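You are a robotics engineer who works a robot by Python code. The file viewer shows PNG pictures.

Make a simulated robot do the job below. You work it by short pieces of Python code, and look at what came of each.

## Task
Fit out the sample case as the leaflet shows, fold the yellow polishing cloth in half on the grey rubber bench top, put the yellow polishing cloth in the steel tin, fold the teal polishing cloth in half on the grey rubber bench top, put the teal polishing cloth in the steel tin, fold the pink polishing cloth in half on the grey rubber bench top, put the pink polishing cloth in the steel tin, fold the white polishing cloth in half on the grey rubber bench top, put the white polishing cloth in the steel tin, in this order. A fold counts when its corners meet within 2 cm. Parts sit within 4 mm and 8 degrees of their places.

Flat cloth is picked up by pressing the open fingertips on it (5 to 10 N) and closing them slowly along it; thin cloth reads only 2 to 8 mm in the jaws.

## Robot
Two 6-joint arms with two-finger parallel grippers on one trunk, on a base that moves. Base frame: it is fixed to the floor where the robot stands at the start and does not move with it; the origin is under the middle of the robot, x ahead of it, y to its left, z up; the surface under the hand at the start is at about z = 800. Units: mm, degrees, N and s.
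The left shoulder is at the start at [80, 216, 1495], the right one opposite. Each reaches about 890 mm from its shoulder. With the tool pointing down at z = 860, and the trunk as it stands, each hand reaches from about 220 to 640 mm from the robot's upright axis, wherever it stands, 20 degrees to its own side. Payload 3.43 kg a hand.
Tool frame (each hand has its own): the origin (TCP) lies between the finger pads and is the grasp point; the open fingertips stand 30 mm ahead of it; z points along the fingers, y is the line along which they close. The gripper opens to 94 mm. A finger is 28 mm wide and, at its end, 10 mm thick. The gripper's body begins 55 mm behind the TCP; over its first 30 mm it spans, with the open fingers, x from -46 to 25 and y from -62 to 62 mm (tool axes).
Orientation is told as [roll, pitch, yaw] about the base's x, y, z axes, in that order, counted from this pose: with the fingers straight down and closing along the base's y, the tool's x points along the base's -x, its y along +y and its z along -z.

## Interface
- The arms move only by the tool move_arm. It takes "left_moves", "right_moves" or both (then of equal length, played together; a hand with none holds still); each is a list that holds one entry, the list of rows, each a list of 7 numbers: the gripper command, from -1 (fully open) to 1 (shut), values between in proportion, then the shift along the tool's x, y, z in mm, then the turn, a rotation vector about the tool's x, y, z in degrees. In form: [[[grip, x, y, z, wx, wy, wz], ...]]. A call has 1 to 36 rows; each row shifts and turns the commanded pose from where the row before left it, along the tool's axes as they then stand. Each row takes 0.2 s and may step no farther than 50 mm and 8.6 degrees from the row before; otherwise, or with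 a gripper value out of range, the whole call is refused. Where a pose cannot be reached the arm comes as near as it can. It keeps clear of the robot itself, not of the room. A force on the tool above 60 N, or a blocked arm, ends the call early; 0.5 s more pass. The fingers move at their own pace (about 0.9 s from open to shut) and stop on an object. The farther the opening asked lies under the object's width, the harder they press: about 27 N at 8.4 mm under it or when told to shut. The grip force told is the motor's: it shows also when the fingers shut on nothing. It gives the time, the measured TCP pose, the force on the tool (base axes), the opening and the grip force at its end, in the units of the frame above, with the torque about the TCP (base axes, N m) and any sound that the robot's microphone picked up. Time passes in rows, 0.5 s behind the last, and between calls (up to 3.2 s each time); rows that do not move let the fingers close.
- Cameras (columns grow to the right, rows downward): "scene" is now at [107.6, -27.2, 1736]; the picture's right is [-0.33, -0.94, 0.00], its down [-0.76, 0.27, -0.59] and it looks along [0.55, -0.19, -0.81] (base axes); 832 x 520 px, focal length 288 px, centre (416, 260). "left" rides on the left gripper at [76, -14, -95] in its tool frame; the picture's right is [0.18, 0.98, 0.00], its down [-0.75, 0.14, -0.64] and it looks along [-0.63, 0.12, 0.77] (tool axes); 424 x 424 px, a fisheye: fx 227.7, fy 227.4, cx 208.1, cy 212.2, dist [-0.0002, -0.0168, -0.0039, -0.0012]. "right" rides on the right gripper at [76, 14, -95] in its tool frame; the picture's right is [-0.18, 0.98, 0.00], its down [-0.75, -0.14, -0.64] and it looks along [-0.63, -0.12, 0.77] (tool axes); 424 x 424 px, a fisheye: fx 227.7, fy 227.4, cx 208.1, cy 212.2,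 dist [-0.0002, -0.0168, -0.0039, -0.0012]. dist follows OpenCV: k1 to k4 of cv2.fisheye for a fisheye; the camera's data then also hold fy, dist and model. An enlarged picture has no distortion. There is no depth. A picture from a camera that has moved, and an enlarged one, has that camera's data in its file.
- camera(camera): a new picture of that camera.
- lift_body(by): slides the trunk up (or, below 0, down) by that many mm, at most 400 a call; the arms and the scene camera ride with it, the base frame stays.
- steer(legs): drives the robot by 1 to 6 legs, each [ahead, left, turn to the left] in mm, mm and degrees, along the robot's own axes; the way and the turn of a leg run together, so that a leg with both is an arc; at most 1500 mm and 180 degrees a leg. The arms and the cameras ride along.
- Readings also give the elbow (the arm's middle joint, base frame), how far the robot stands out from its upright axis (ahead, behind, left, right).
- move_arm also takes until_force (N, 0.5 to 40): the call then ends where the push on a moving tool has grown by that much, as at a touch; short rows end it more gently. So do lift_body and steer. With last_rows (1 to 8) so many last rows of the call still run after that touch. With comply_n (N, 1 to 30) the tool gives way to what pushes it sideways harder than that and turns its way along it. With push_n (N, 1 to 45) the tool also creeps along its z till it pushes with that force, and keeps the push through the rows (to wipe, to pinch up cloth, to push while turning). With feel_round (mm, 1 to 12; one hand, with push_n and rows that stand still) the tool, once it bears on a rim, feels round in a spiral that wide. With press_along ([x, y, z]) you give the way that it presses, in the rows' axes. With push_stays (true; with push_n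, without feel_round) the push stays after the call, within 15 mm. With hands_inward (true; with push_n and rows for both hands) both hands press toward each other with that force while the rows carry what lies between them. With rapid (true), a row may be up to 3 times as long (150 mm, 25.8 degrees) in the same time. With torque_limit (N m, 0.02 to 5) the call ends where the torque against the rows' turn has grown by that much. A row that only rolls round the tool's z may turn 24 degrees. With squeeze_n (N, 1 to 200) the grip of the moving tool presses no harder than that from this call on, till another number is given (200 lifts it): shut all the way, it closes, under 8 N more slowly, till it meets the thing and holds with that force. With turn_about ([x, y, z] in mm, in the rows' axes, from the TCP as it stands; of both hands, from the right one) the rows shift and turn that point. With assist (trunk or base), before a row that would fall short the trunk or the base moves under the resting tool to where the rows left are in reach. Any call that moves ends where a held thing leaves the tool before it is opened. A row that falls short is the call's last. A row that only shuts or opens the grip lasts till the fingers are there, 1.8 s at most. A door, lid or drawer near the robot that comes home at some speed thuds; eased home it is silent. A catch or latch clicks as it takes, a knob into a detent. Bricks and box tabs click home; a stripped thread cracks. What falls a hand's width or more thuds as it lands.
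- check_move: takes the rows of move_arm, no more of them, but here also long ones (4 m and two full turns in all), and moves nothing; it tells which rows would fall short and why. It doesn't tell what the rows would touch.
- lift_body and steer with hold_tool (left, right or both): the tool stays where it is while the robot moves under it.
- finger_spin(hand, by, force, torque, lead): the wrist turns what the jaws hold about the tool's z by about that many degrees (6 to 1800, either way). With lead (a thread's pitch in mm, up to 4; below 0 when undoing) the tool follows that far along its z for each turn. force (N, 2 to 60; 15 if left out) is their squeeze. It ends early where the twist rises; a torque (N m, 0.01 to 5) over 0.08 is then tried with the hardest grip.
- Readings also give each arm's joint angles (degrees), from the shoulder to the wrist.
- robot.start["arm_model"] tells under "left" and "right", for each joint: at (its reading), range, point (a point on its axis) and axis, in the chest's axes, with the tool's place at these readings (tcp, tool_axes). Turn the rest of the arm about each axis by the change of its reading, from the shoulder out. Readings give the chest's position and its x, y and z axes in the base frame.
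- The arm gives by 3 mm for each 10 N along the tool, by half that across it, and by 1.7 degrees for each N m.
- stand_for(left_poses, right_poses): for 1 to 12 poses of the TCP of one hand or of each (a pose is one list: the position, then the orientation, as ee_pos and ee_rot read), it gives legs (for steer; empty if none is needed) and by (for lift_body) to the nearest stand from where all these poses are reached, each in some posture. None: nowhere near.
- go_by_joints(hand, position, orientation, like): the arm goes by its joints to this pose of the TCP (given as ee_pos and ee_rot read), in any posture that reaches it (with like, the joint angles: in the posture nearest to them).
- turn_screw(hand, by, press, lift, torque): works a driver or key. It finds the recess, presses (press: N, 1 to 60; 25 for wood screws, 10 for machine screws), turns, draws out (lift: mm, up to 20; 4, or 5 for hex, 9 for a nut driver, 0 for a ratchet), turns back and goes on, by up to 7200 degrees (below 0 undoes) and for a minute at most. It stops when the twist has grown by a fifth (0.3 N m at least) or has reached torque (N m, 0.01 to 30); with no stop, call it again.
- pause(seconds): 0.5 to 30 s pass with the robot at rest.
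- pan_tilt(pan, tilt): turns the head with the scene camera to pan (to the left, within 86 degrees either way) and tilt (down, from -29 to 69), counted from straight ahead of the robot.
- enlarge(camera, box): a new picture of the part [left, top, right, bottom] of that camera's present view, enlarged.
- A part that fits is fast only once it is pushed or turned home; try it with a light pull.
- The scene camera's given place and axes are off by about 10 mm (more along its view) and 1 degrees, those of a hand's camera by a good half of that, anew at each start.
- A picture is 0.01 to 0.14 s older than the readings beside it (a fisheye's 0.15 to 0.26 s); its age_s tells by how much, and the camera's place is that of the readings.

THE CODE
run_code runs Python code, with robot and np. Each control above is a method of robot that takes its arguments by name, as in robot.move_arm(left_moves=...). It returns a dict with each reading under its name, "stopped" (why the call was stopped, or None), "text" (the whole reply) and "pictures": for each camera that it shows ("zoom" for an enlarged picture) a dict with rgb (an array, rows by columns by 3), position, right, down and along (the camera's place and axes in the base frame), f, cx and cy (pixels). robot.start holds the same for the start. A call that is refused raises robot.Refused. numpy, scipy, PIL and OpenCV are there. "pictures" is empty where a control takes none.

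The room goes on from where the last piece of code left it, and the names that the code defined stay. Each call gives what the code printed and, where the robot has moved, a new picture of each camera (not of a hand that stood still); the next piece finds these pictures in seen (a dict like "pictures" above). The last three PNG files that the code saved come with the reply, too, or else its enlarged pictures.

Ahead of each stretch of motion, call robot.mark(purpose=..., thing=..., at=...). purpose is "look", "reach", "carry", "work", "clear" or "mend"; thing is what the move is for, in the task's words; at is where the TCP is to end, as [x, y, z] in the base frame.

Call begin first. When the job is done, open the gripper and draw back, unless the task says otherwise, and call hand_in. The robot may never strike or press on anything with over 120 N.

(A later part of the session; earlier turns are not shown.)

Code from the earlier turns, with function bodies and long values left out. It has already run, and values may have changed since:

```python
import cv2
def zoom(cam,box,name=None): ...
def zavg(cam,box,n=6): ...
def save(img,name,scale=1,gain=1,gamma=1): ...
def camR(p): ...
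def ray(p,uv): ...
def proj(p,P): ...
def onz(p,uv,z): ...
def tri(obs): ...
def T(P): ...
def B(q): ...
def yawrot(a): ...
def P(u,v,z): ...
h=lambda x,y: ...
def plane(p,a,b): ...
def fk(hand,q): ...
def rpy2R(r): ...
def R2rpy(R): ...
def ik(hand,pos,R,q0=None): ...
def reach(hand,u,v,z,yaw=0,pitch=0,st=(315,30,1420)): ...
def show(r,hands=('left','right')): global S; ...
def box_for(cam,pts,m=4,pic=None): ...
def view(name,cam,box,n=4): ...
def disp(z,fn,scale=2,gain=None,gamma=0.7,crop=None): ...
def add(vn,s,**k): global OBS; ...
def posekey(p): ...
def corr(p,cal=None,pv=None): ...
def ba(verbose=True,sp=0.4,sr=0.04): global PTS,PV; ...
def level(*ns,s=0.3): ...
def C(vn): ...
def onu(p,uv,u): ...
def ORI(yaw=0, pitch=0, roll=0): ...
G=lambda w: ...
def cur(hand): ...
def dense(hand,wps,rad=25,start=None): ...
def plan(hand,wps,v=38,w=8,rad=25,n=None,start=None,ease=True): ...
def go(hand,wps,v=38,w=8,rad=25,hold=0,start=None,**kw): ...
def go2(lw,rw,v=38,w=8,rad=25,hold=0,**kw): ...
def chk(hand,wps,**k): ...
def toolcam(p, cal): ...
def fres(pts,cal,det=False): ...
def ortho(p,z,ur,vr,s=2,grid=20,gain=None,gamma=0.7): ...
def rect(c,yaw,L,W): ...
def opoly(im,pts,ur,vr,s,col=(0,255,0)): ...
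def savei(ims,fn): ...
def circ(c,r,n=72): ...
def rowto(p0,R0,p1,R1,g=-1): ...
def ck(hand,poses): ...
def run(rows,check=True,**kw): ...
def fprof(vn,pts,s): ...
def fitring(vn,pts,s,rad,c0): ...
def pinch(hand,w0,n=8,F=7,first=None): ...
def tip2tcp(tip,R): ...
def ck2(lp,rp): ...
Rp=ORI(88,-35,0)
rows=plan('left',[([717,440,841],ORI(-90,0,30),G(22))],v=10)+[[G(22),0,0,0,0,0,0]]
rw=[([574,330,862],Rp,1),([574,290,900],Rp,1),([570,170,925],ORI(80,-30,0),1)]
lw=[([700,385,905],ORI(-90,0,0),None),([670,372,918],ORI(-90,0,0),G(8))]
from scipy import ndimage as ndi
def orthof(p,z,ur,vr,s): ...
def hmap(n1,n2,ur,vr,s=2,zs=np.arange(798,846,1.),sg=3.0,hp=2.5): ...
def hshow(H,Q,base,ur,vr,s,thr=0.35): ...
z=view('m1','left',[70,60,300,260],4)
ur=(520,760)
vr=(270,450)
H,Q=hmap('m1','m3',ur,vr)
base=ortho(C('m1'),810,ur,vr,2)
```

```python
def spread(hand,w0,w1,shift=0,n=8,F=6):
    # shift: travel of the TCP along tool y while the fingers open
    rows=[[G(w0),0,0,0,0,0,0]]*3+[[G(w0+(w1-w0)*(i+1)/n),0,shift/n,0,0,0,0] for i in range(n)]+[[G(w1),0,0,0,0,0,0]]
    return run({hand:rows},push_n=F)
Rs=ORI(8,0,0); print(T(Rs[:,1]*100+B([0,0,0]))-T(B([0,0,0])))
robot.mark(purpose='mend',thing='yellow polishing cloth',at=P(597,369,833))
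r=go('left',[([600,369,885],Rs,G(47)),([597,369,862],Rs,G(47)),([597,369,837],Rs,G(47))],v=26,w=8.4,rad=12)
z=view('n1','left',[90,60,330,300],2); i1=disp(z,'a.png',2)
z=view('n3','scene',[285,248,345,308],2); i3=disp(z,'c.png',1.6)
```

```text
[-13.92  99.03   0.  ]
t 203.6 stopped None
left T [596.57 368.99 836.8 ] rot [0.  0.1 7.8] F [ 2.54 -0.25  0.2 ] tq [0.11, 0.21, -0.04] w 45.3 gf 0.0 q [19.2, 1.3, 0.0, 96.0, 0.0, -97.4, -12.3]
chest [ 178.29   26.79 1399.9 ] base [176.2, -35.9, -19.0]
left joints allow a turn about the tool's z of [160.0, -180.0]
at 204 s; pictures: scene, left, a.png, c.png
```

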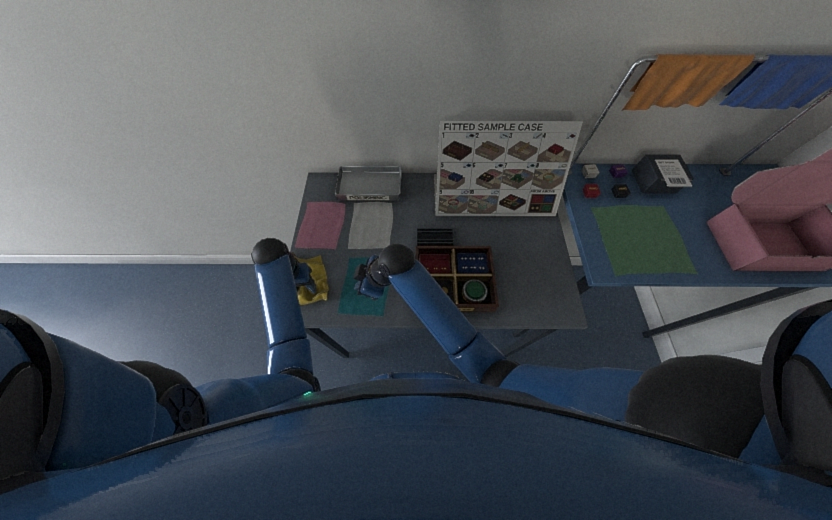

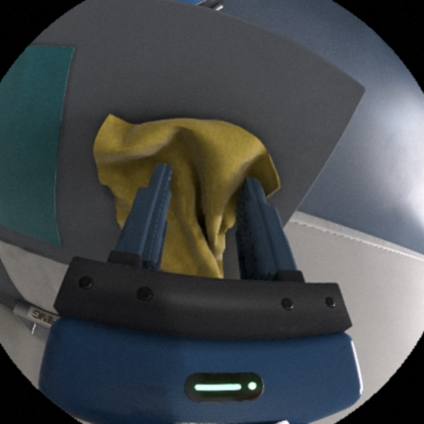

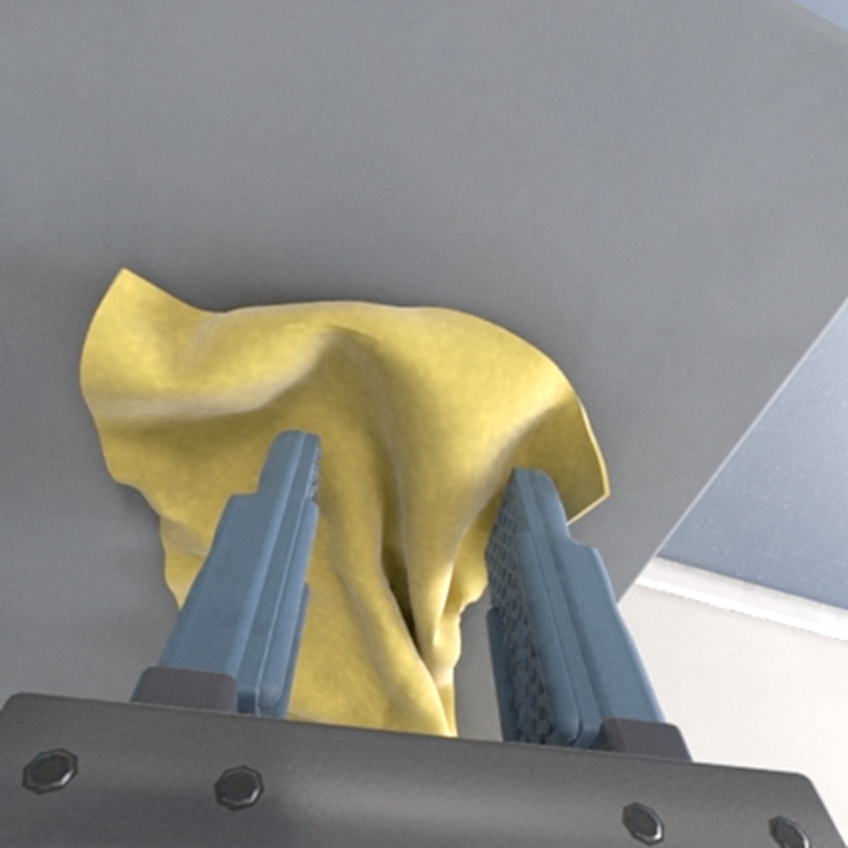

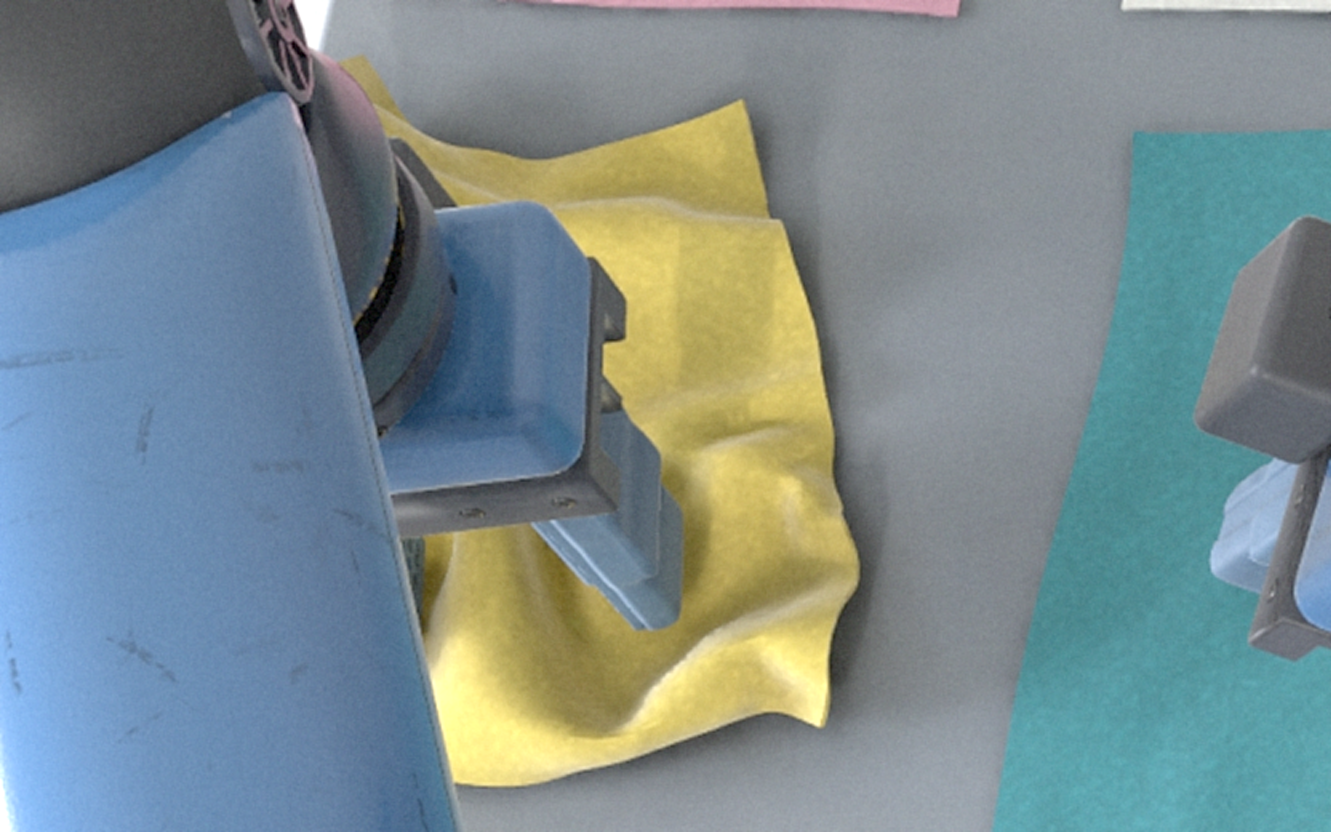

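```python
robot.mark(purpose='mend',thing='yellow polishing cloth',at=P(598,359,833))
r=spread('left',47,94,shift=-10)
z=view('n1','left',[70,60,350,300],2); i1=disp(z,'a.png',2)
z=view('n3','scene',[285,248,345,308],2); i3=disp(z,'c.png',1.6)
```

```text
t 206.2 stopped None
left T [598.67 359.43 831.6 ] rot [ 0.1 -0.1  7.7] F [2.66 1.18 5.9 ] tq [0.05, 0.39, 0.14] w 93.3 gf 0.1 q [17.6, 1.0, 0.0, 95.4, -0.1, -96.2, -10.8]
chest [ 177.75   26.81 1399.9 ] base [176.1, -35.9, -19.0]
left joints allow a turn about the tool's z of [160.0, -180.0]
at 206 s; pictures: scene, left, a.png, c.png
```

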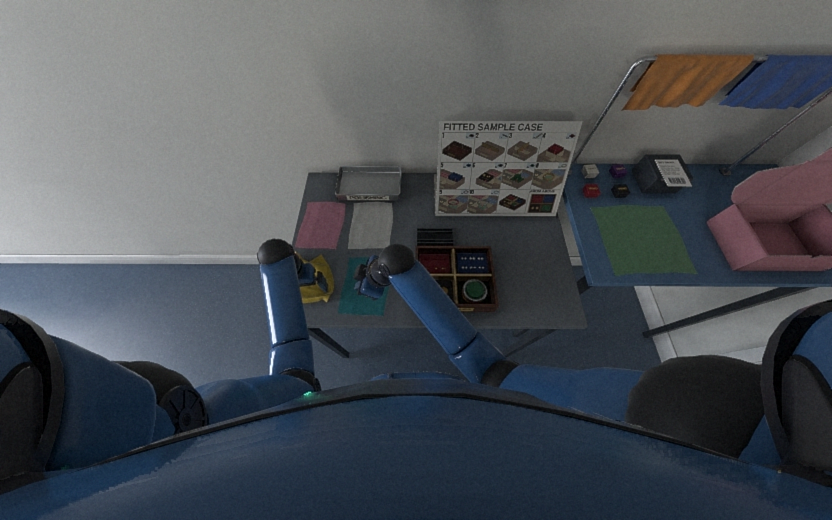

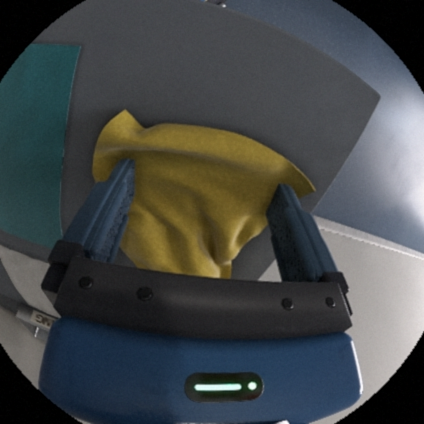

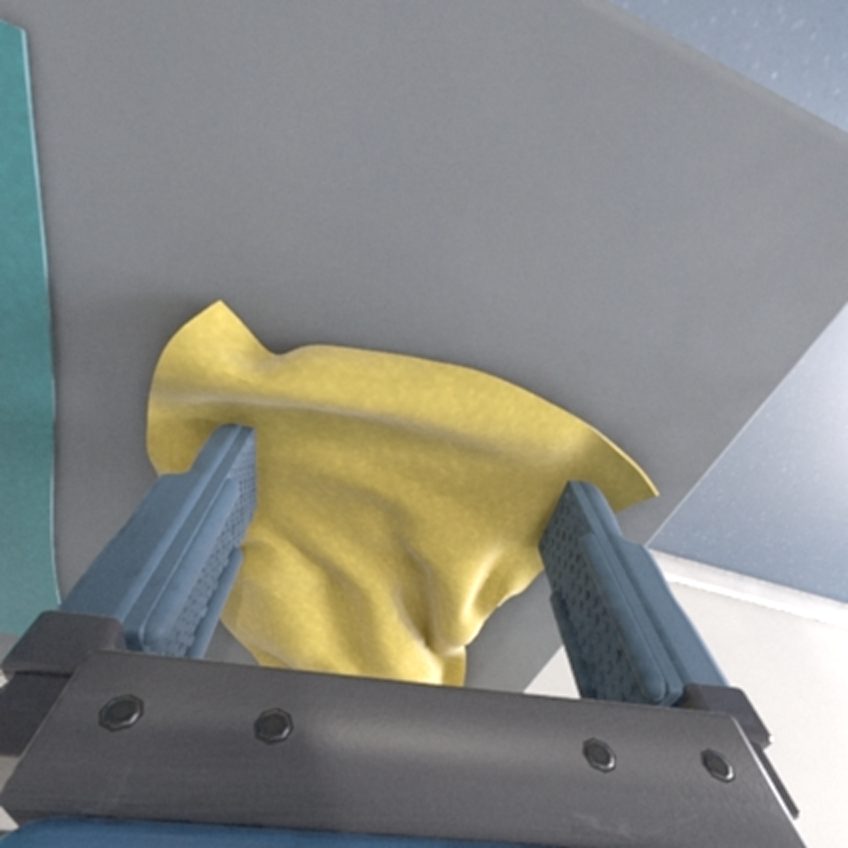

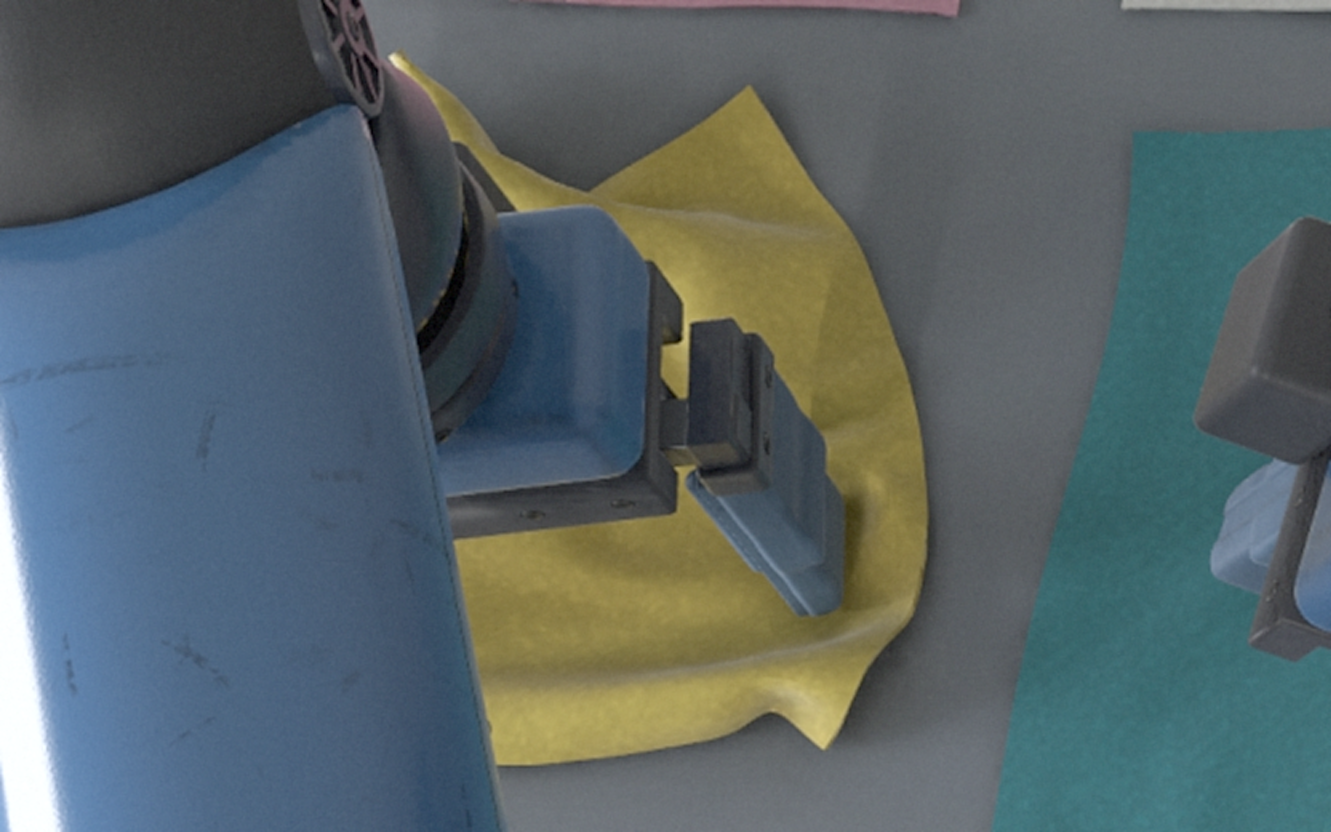

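```python
robot.mark(purpose='mend',thing='yellow polishing cloth',at=P(660,372,900))
r=go('left',[([599,360,872],Rs,G(90)),([662,372,903],Rs,G(60))],v=26,rad=20,hold=1)
def look2(box=(70,40,330,280),ur=(520,760),vr=(260,450),hm=True,sb=(285,248,345,308)):
    z=view('m1','left',list(box),3); i1=disp(z,'b.png',2)
    z=view('m3','scene',list(sb),3); i3=disp(z,'c.png',1.6)
    ims=[ortho(C('m3'),806,ur,vr,3.5),ortho(C('m1'),806,ur,vr,3.5)]
    if hm:
        H,Q=hmap('m1','m3',ur,vr); ims.append(hshow(H,Q,ortho(C('m1'),806,ur,vr,2),ur,vr,2))
    savei(ims,'a.png')
look2()
```

```text
t 208.0 stopped None
left T [661.81 372.2  900.7 ] rot [-0.2  0.3  8.2] F [ 0.67 -0.08 -0.8 ] tq [0.03, -0.07, -0.02] w 60.2 gf 0.1 q [16.6, 12.3, 0.0, 93.8, 0.2, -106.4, -9.4]
chest [ 177.97   26.79 1399.9 ] base [176.1, -35.9, -19.0]
left joints allow a turn about the tool's z of [160.0, -180.0]
at 208 s; pictures: scene, left, b.png, c.png, a.png
```

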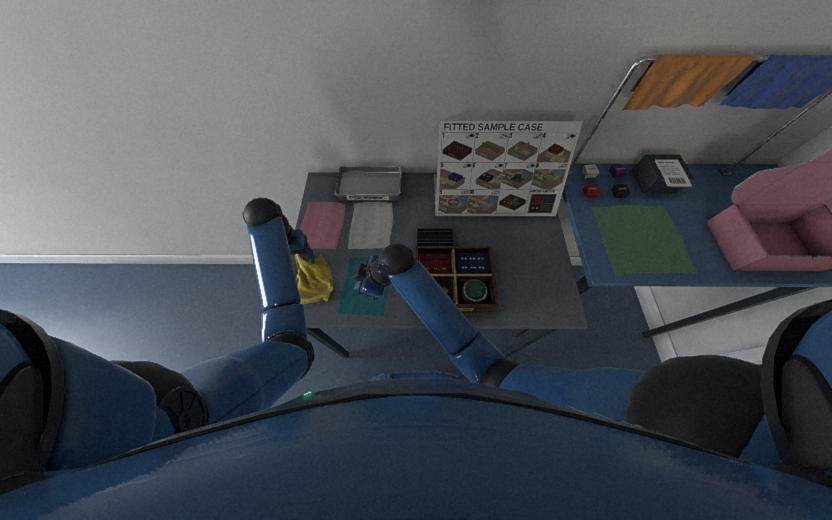

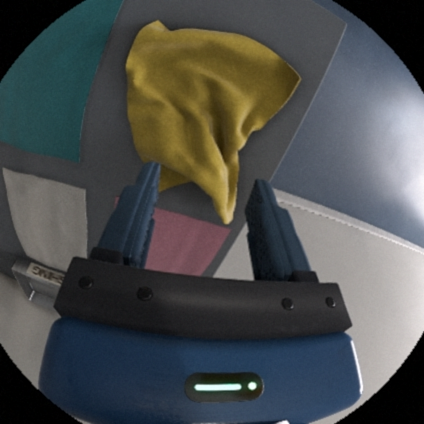

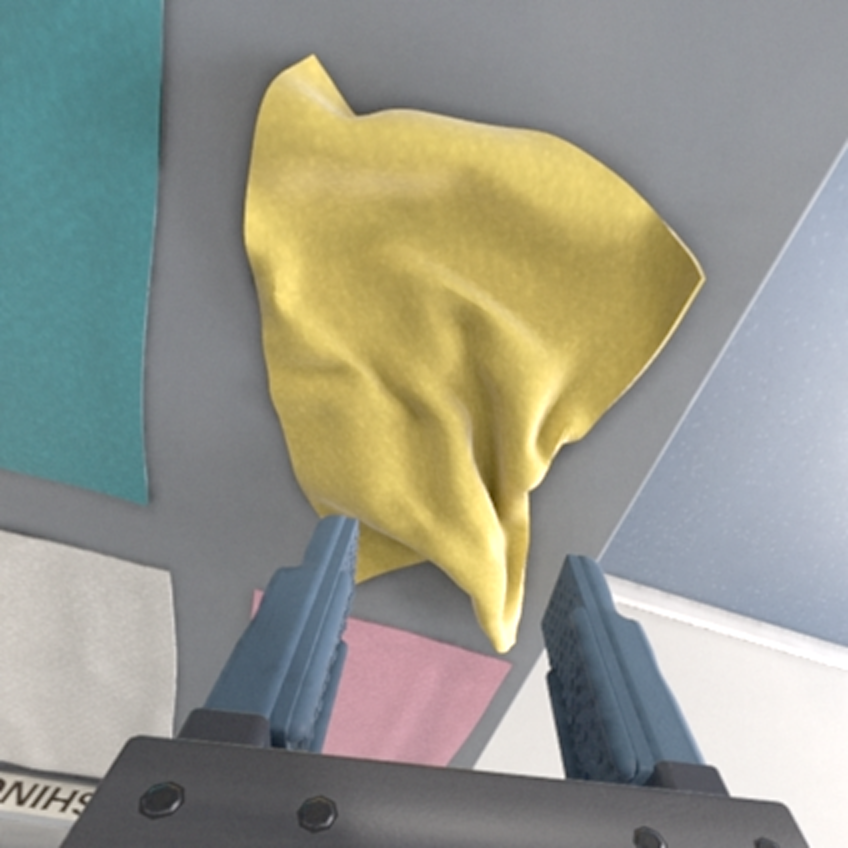

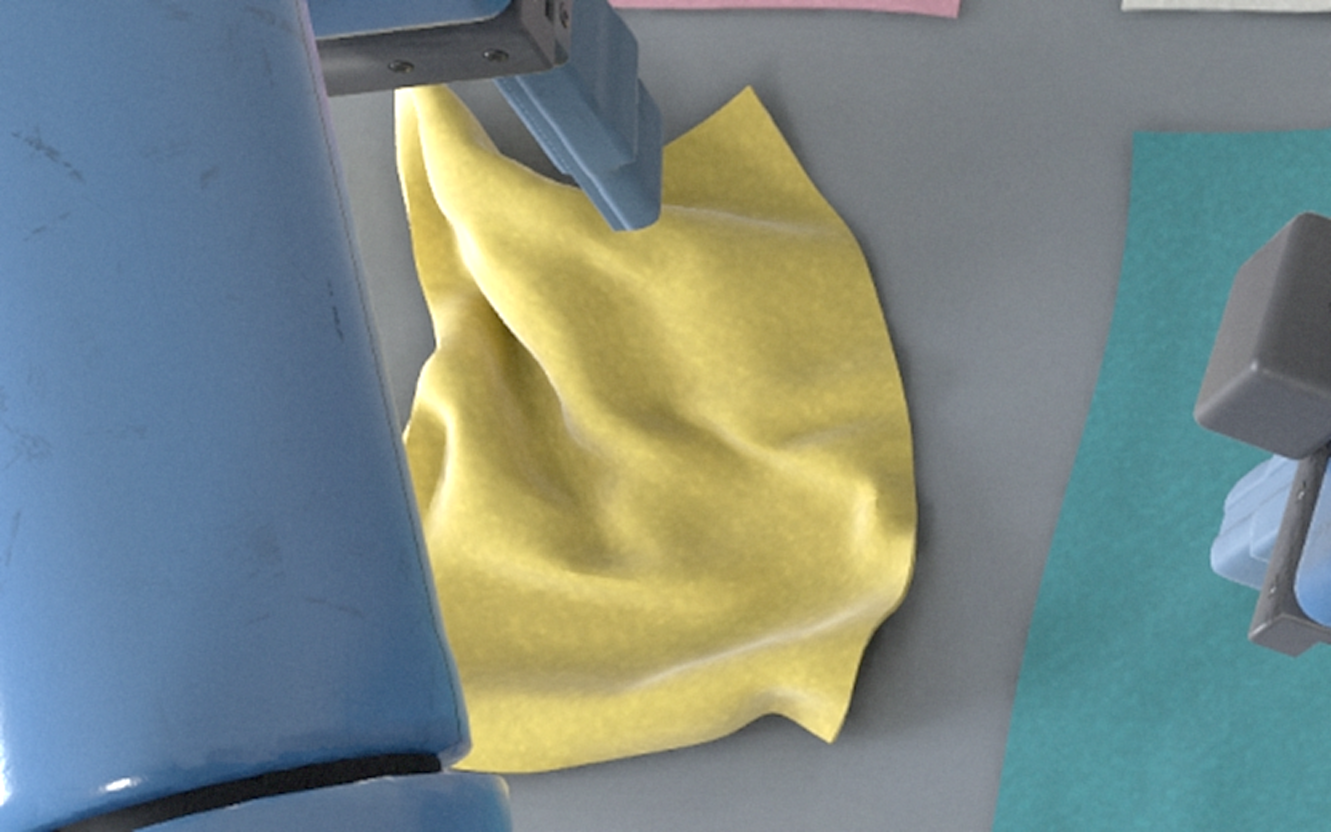

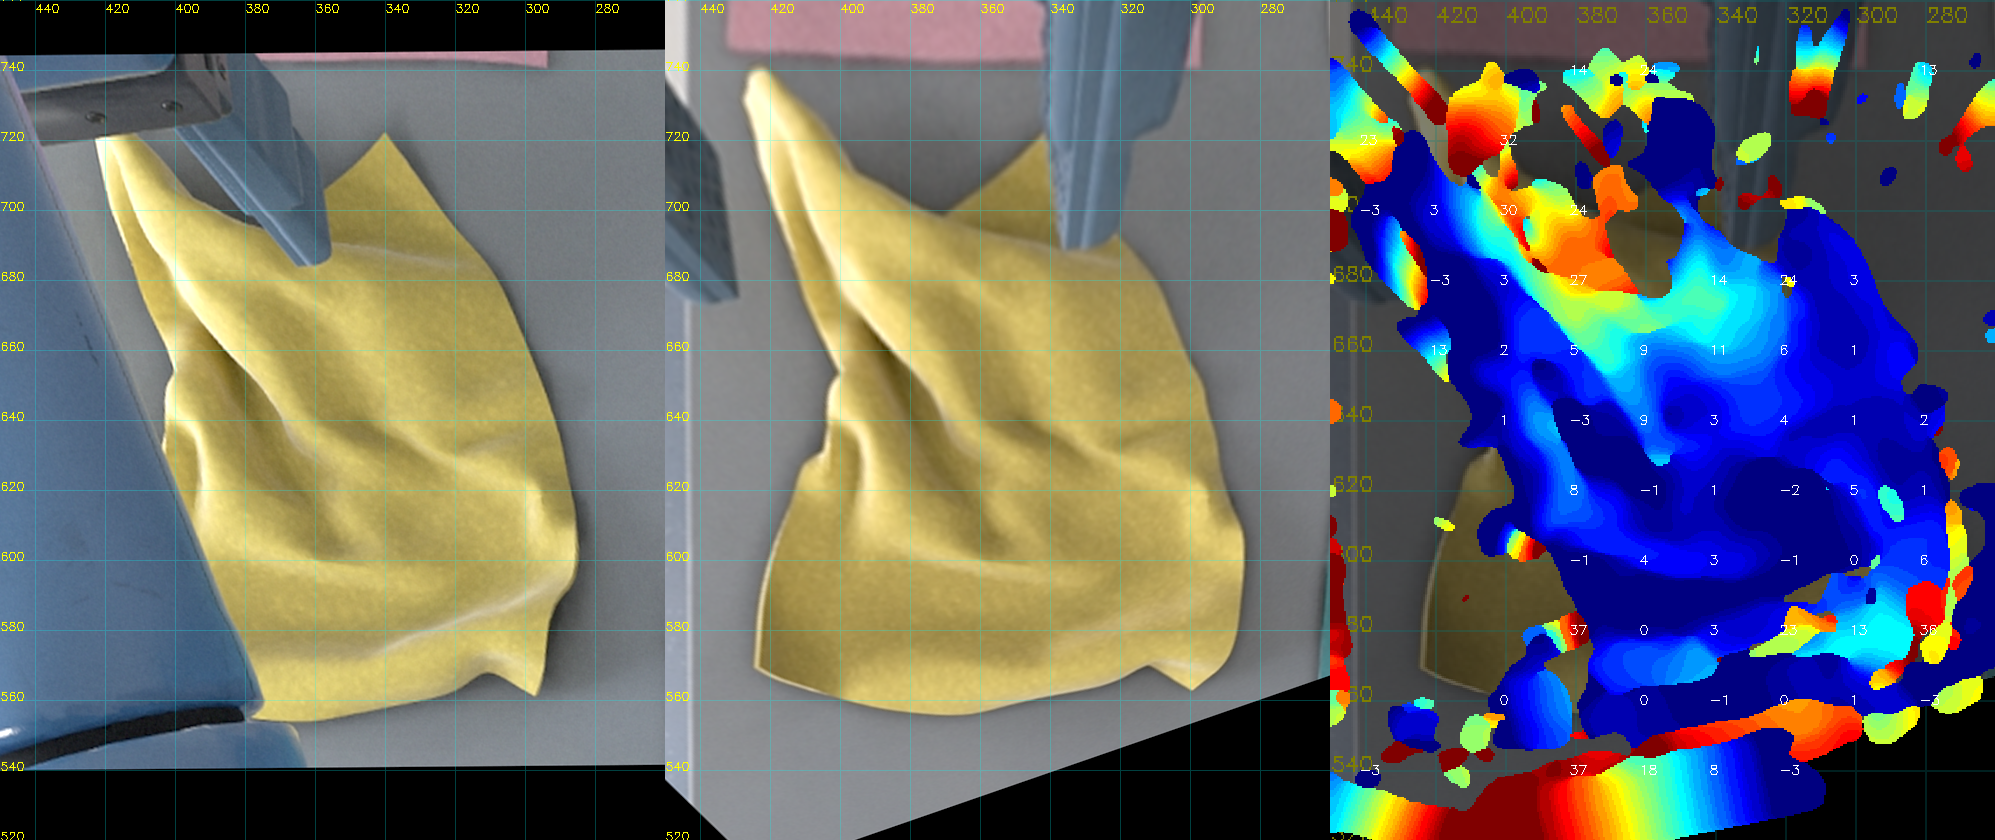

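```python
Rs=ORI(18,0,0)
robot.mark(purpose='mend',thing='yellow polishing cloth',at=P(689,372,833))
r=go('left',[([689,372.5,872],Rs,G(56)),([689,372.5,837],Rs,G(56))],v=18,rad=10)
z=view('n1','left',[90,60,330,300],2); i1=disp(z,'a.png',2)
z=view('n3','scene',[285,248,345,308],2); i3=disp(z,'c.png',1.6)
```

```text
t 210.0 stopped None
left T [689.13 372.57 836.7 ] rot [ 0.1 -0.3 18.1] F [ 1.44  0.42 -0.6 ] tq [0.08, 0.16, 0.17] w 56.2 gf 0.0 q [15.5, 15.6, 0.0, 77.7, -0.1, -92.9, 1.6]
chest [ 178.29   26.79 1399.9 ] base [176.1, -35.9, -19.0]
left joints allow a turn about the tool's z of [170.0, -170.0]
at 210 s; pictures: scene, left, a.png, c.png
```

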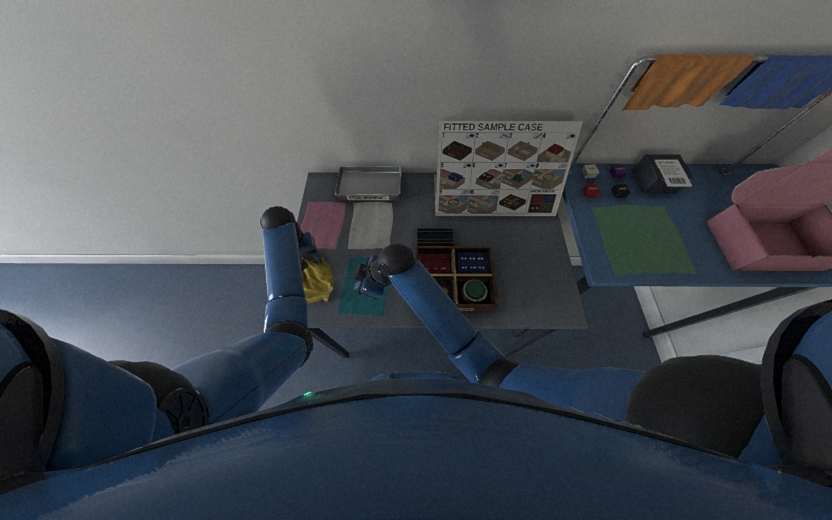

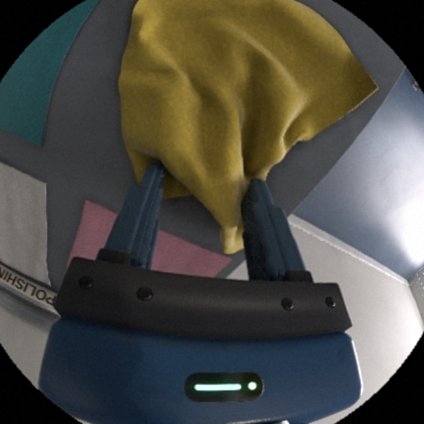

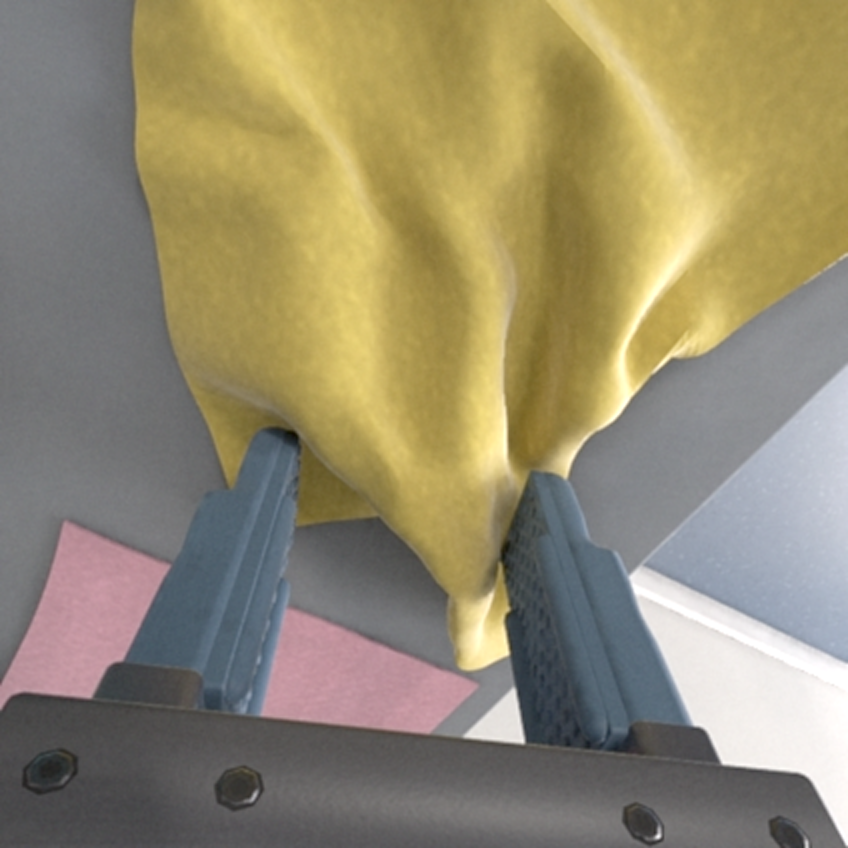

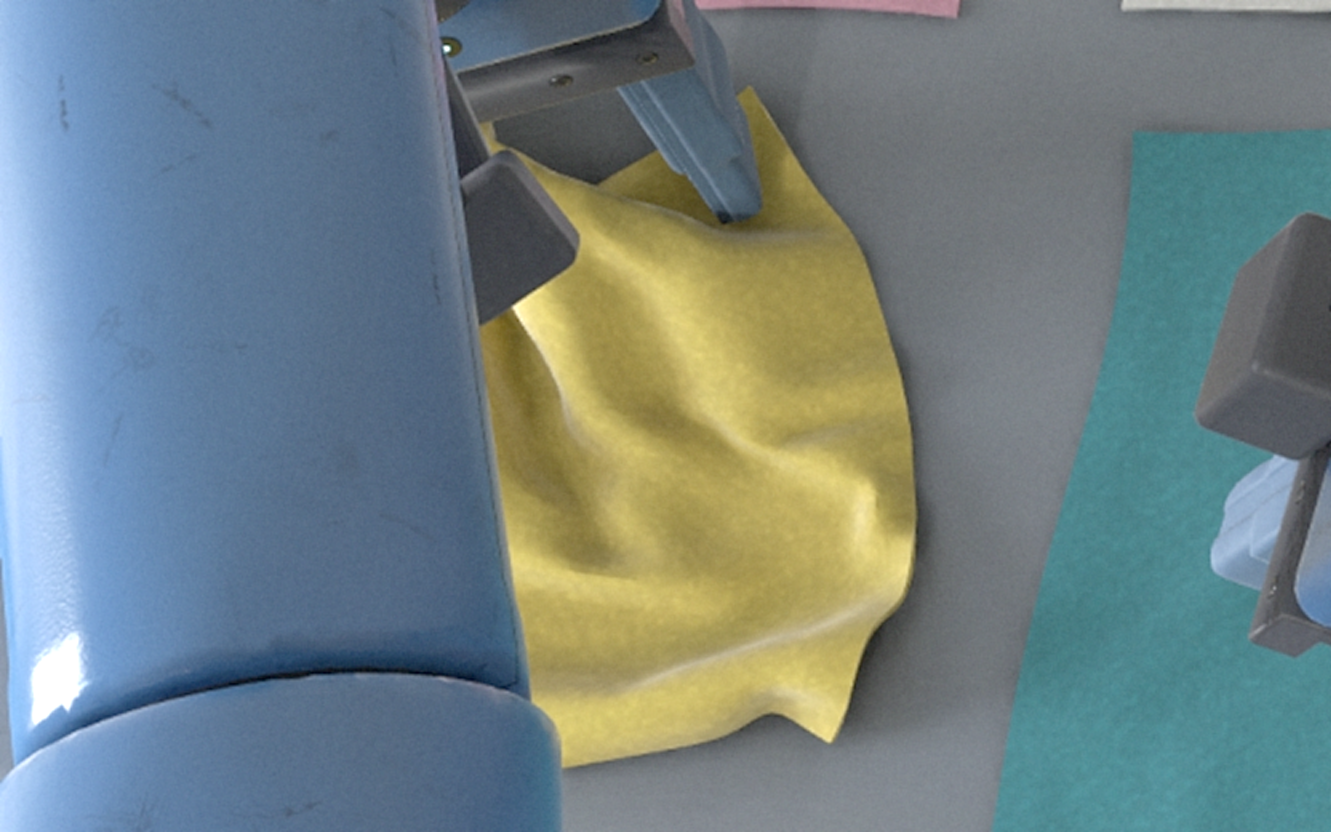

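```python
robot.mark(purpose='mend',thing='yellow polishing cloth',at=P(691,367,833))
r=spread('left',56,94,shift=-6)
z=view('n1','left',[70,20,350,300],2); i1=disp(z,'d.png',2)
r=go('left',[([691,367,875],Rs,G(92)),([690,368,905],ORI(8,0,0),G(80))],v=26,rad=15,hold=1)
look2(box=(80,0,330,250))
```

```text
t 219.0 stopped None
left T [691.12 367.12 831.9 ] rot [ 0.1 -0.1 18.2] F [-0.13  0.06  6.5 ] tq [0.35, 0.01, 0.03] w 93.4 gf 0.1 q [14.8, 16.0, 0.0, 76.1, -0.1, -92.0, 2.5]
chest [ 177.07   26.35 1400.  ] base [176.1, -35.9, -19.0]
left joints allow a turn about the tool's z of [170.0, -170.0]
t 220.2 stopped None
left T [690.35 367.47 902.5 ] rot [-0.2  0.1  7.6] F [ 2.37 -2.12 -0.6 ] tq [0.44, 0.15, 0.12] w 79.9 gf 0.0 q [15.0, 16.3, 0.0, 88.6, 0.1, -104.9, -8.3]
chest [ 178.38   26.83 1400.  ] base [176.1, -35.9, -19.0]
left joints allow a turn about the tool's z of [160.0, -180.0]
at 220 s; pictures: scene, left, b.png, c.png, a.png
```

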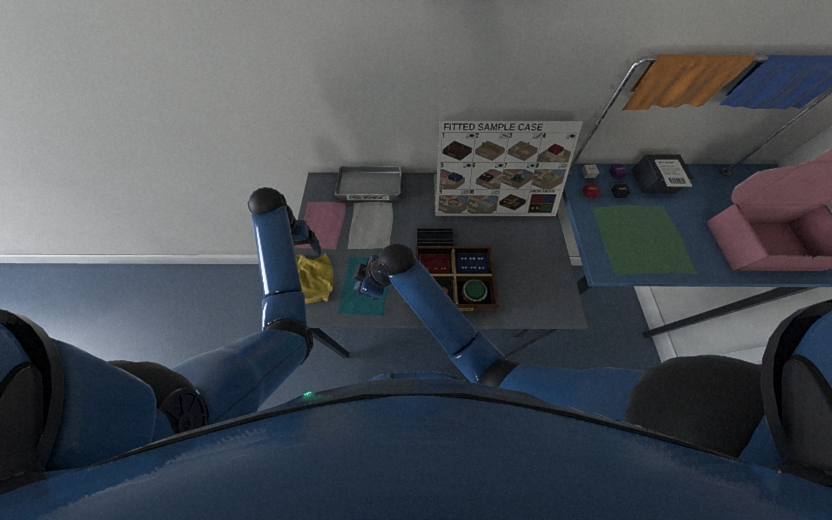

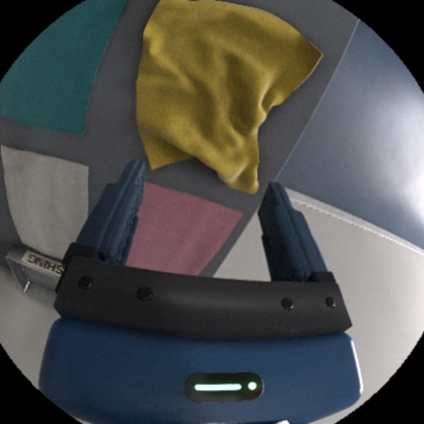

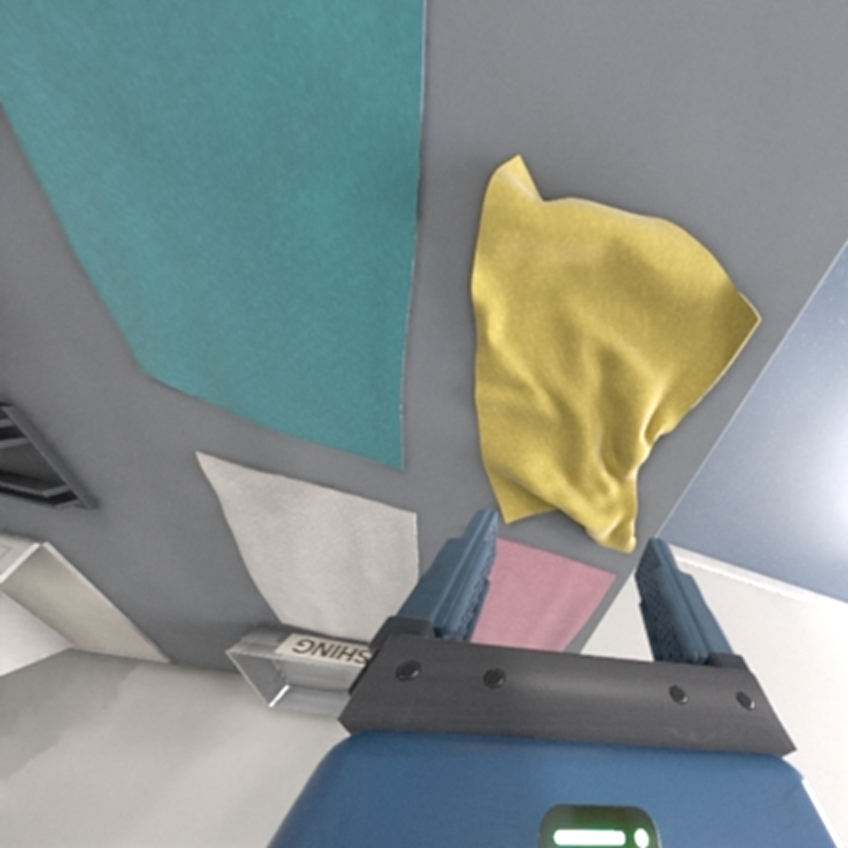

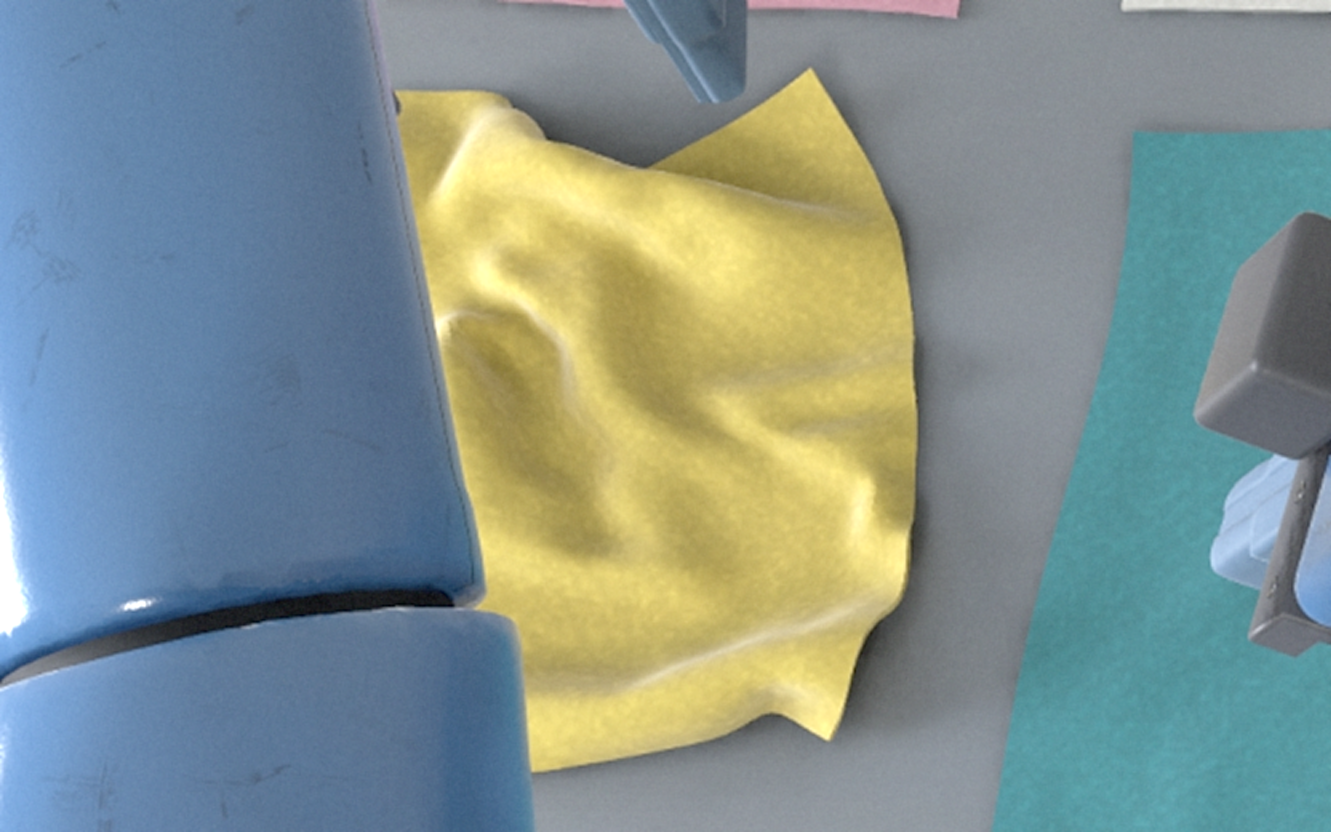

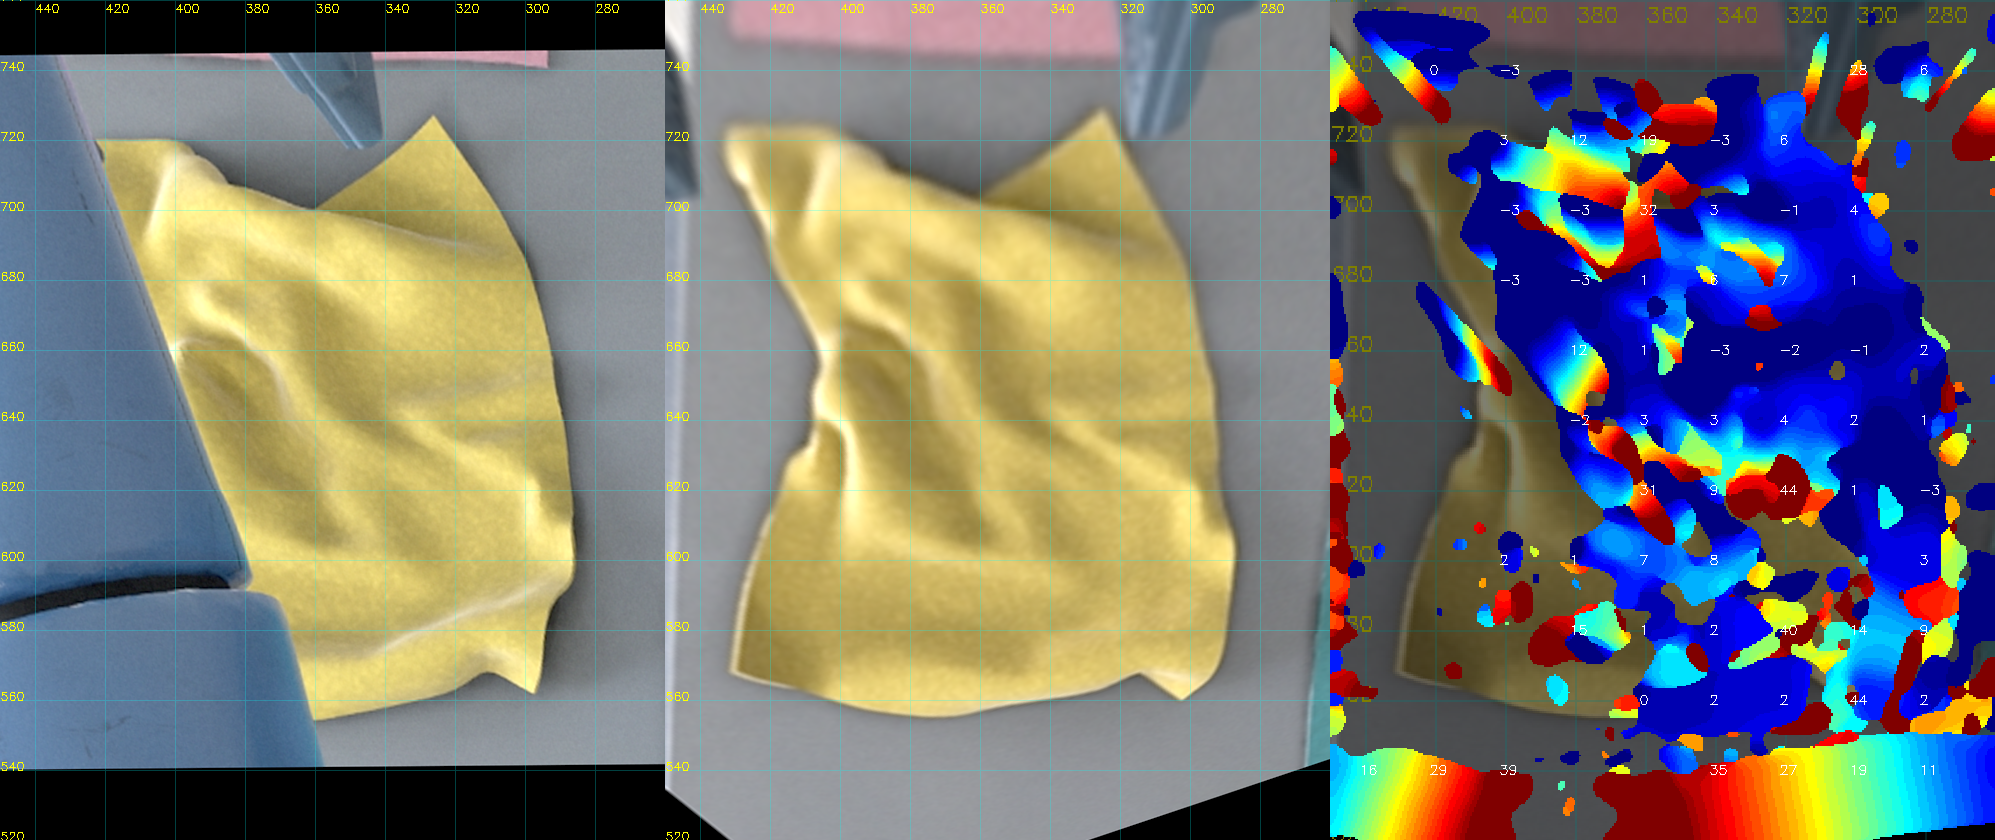

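```python
z=view('n1','left',[135,85,275,205],3); i1=disp(z,'a.png',2)
z=view('n2','right',[140,140,270,230],3); i1=disp(z,'b.png',2)
z=view('n3','scene',[293,250,337,278],3); i3=disp(z,'c.png',1.6)
```

```text
at 220 s; pictures: a.png, b.png, c.png
```

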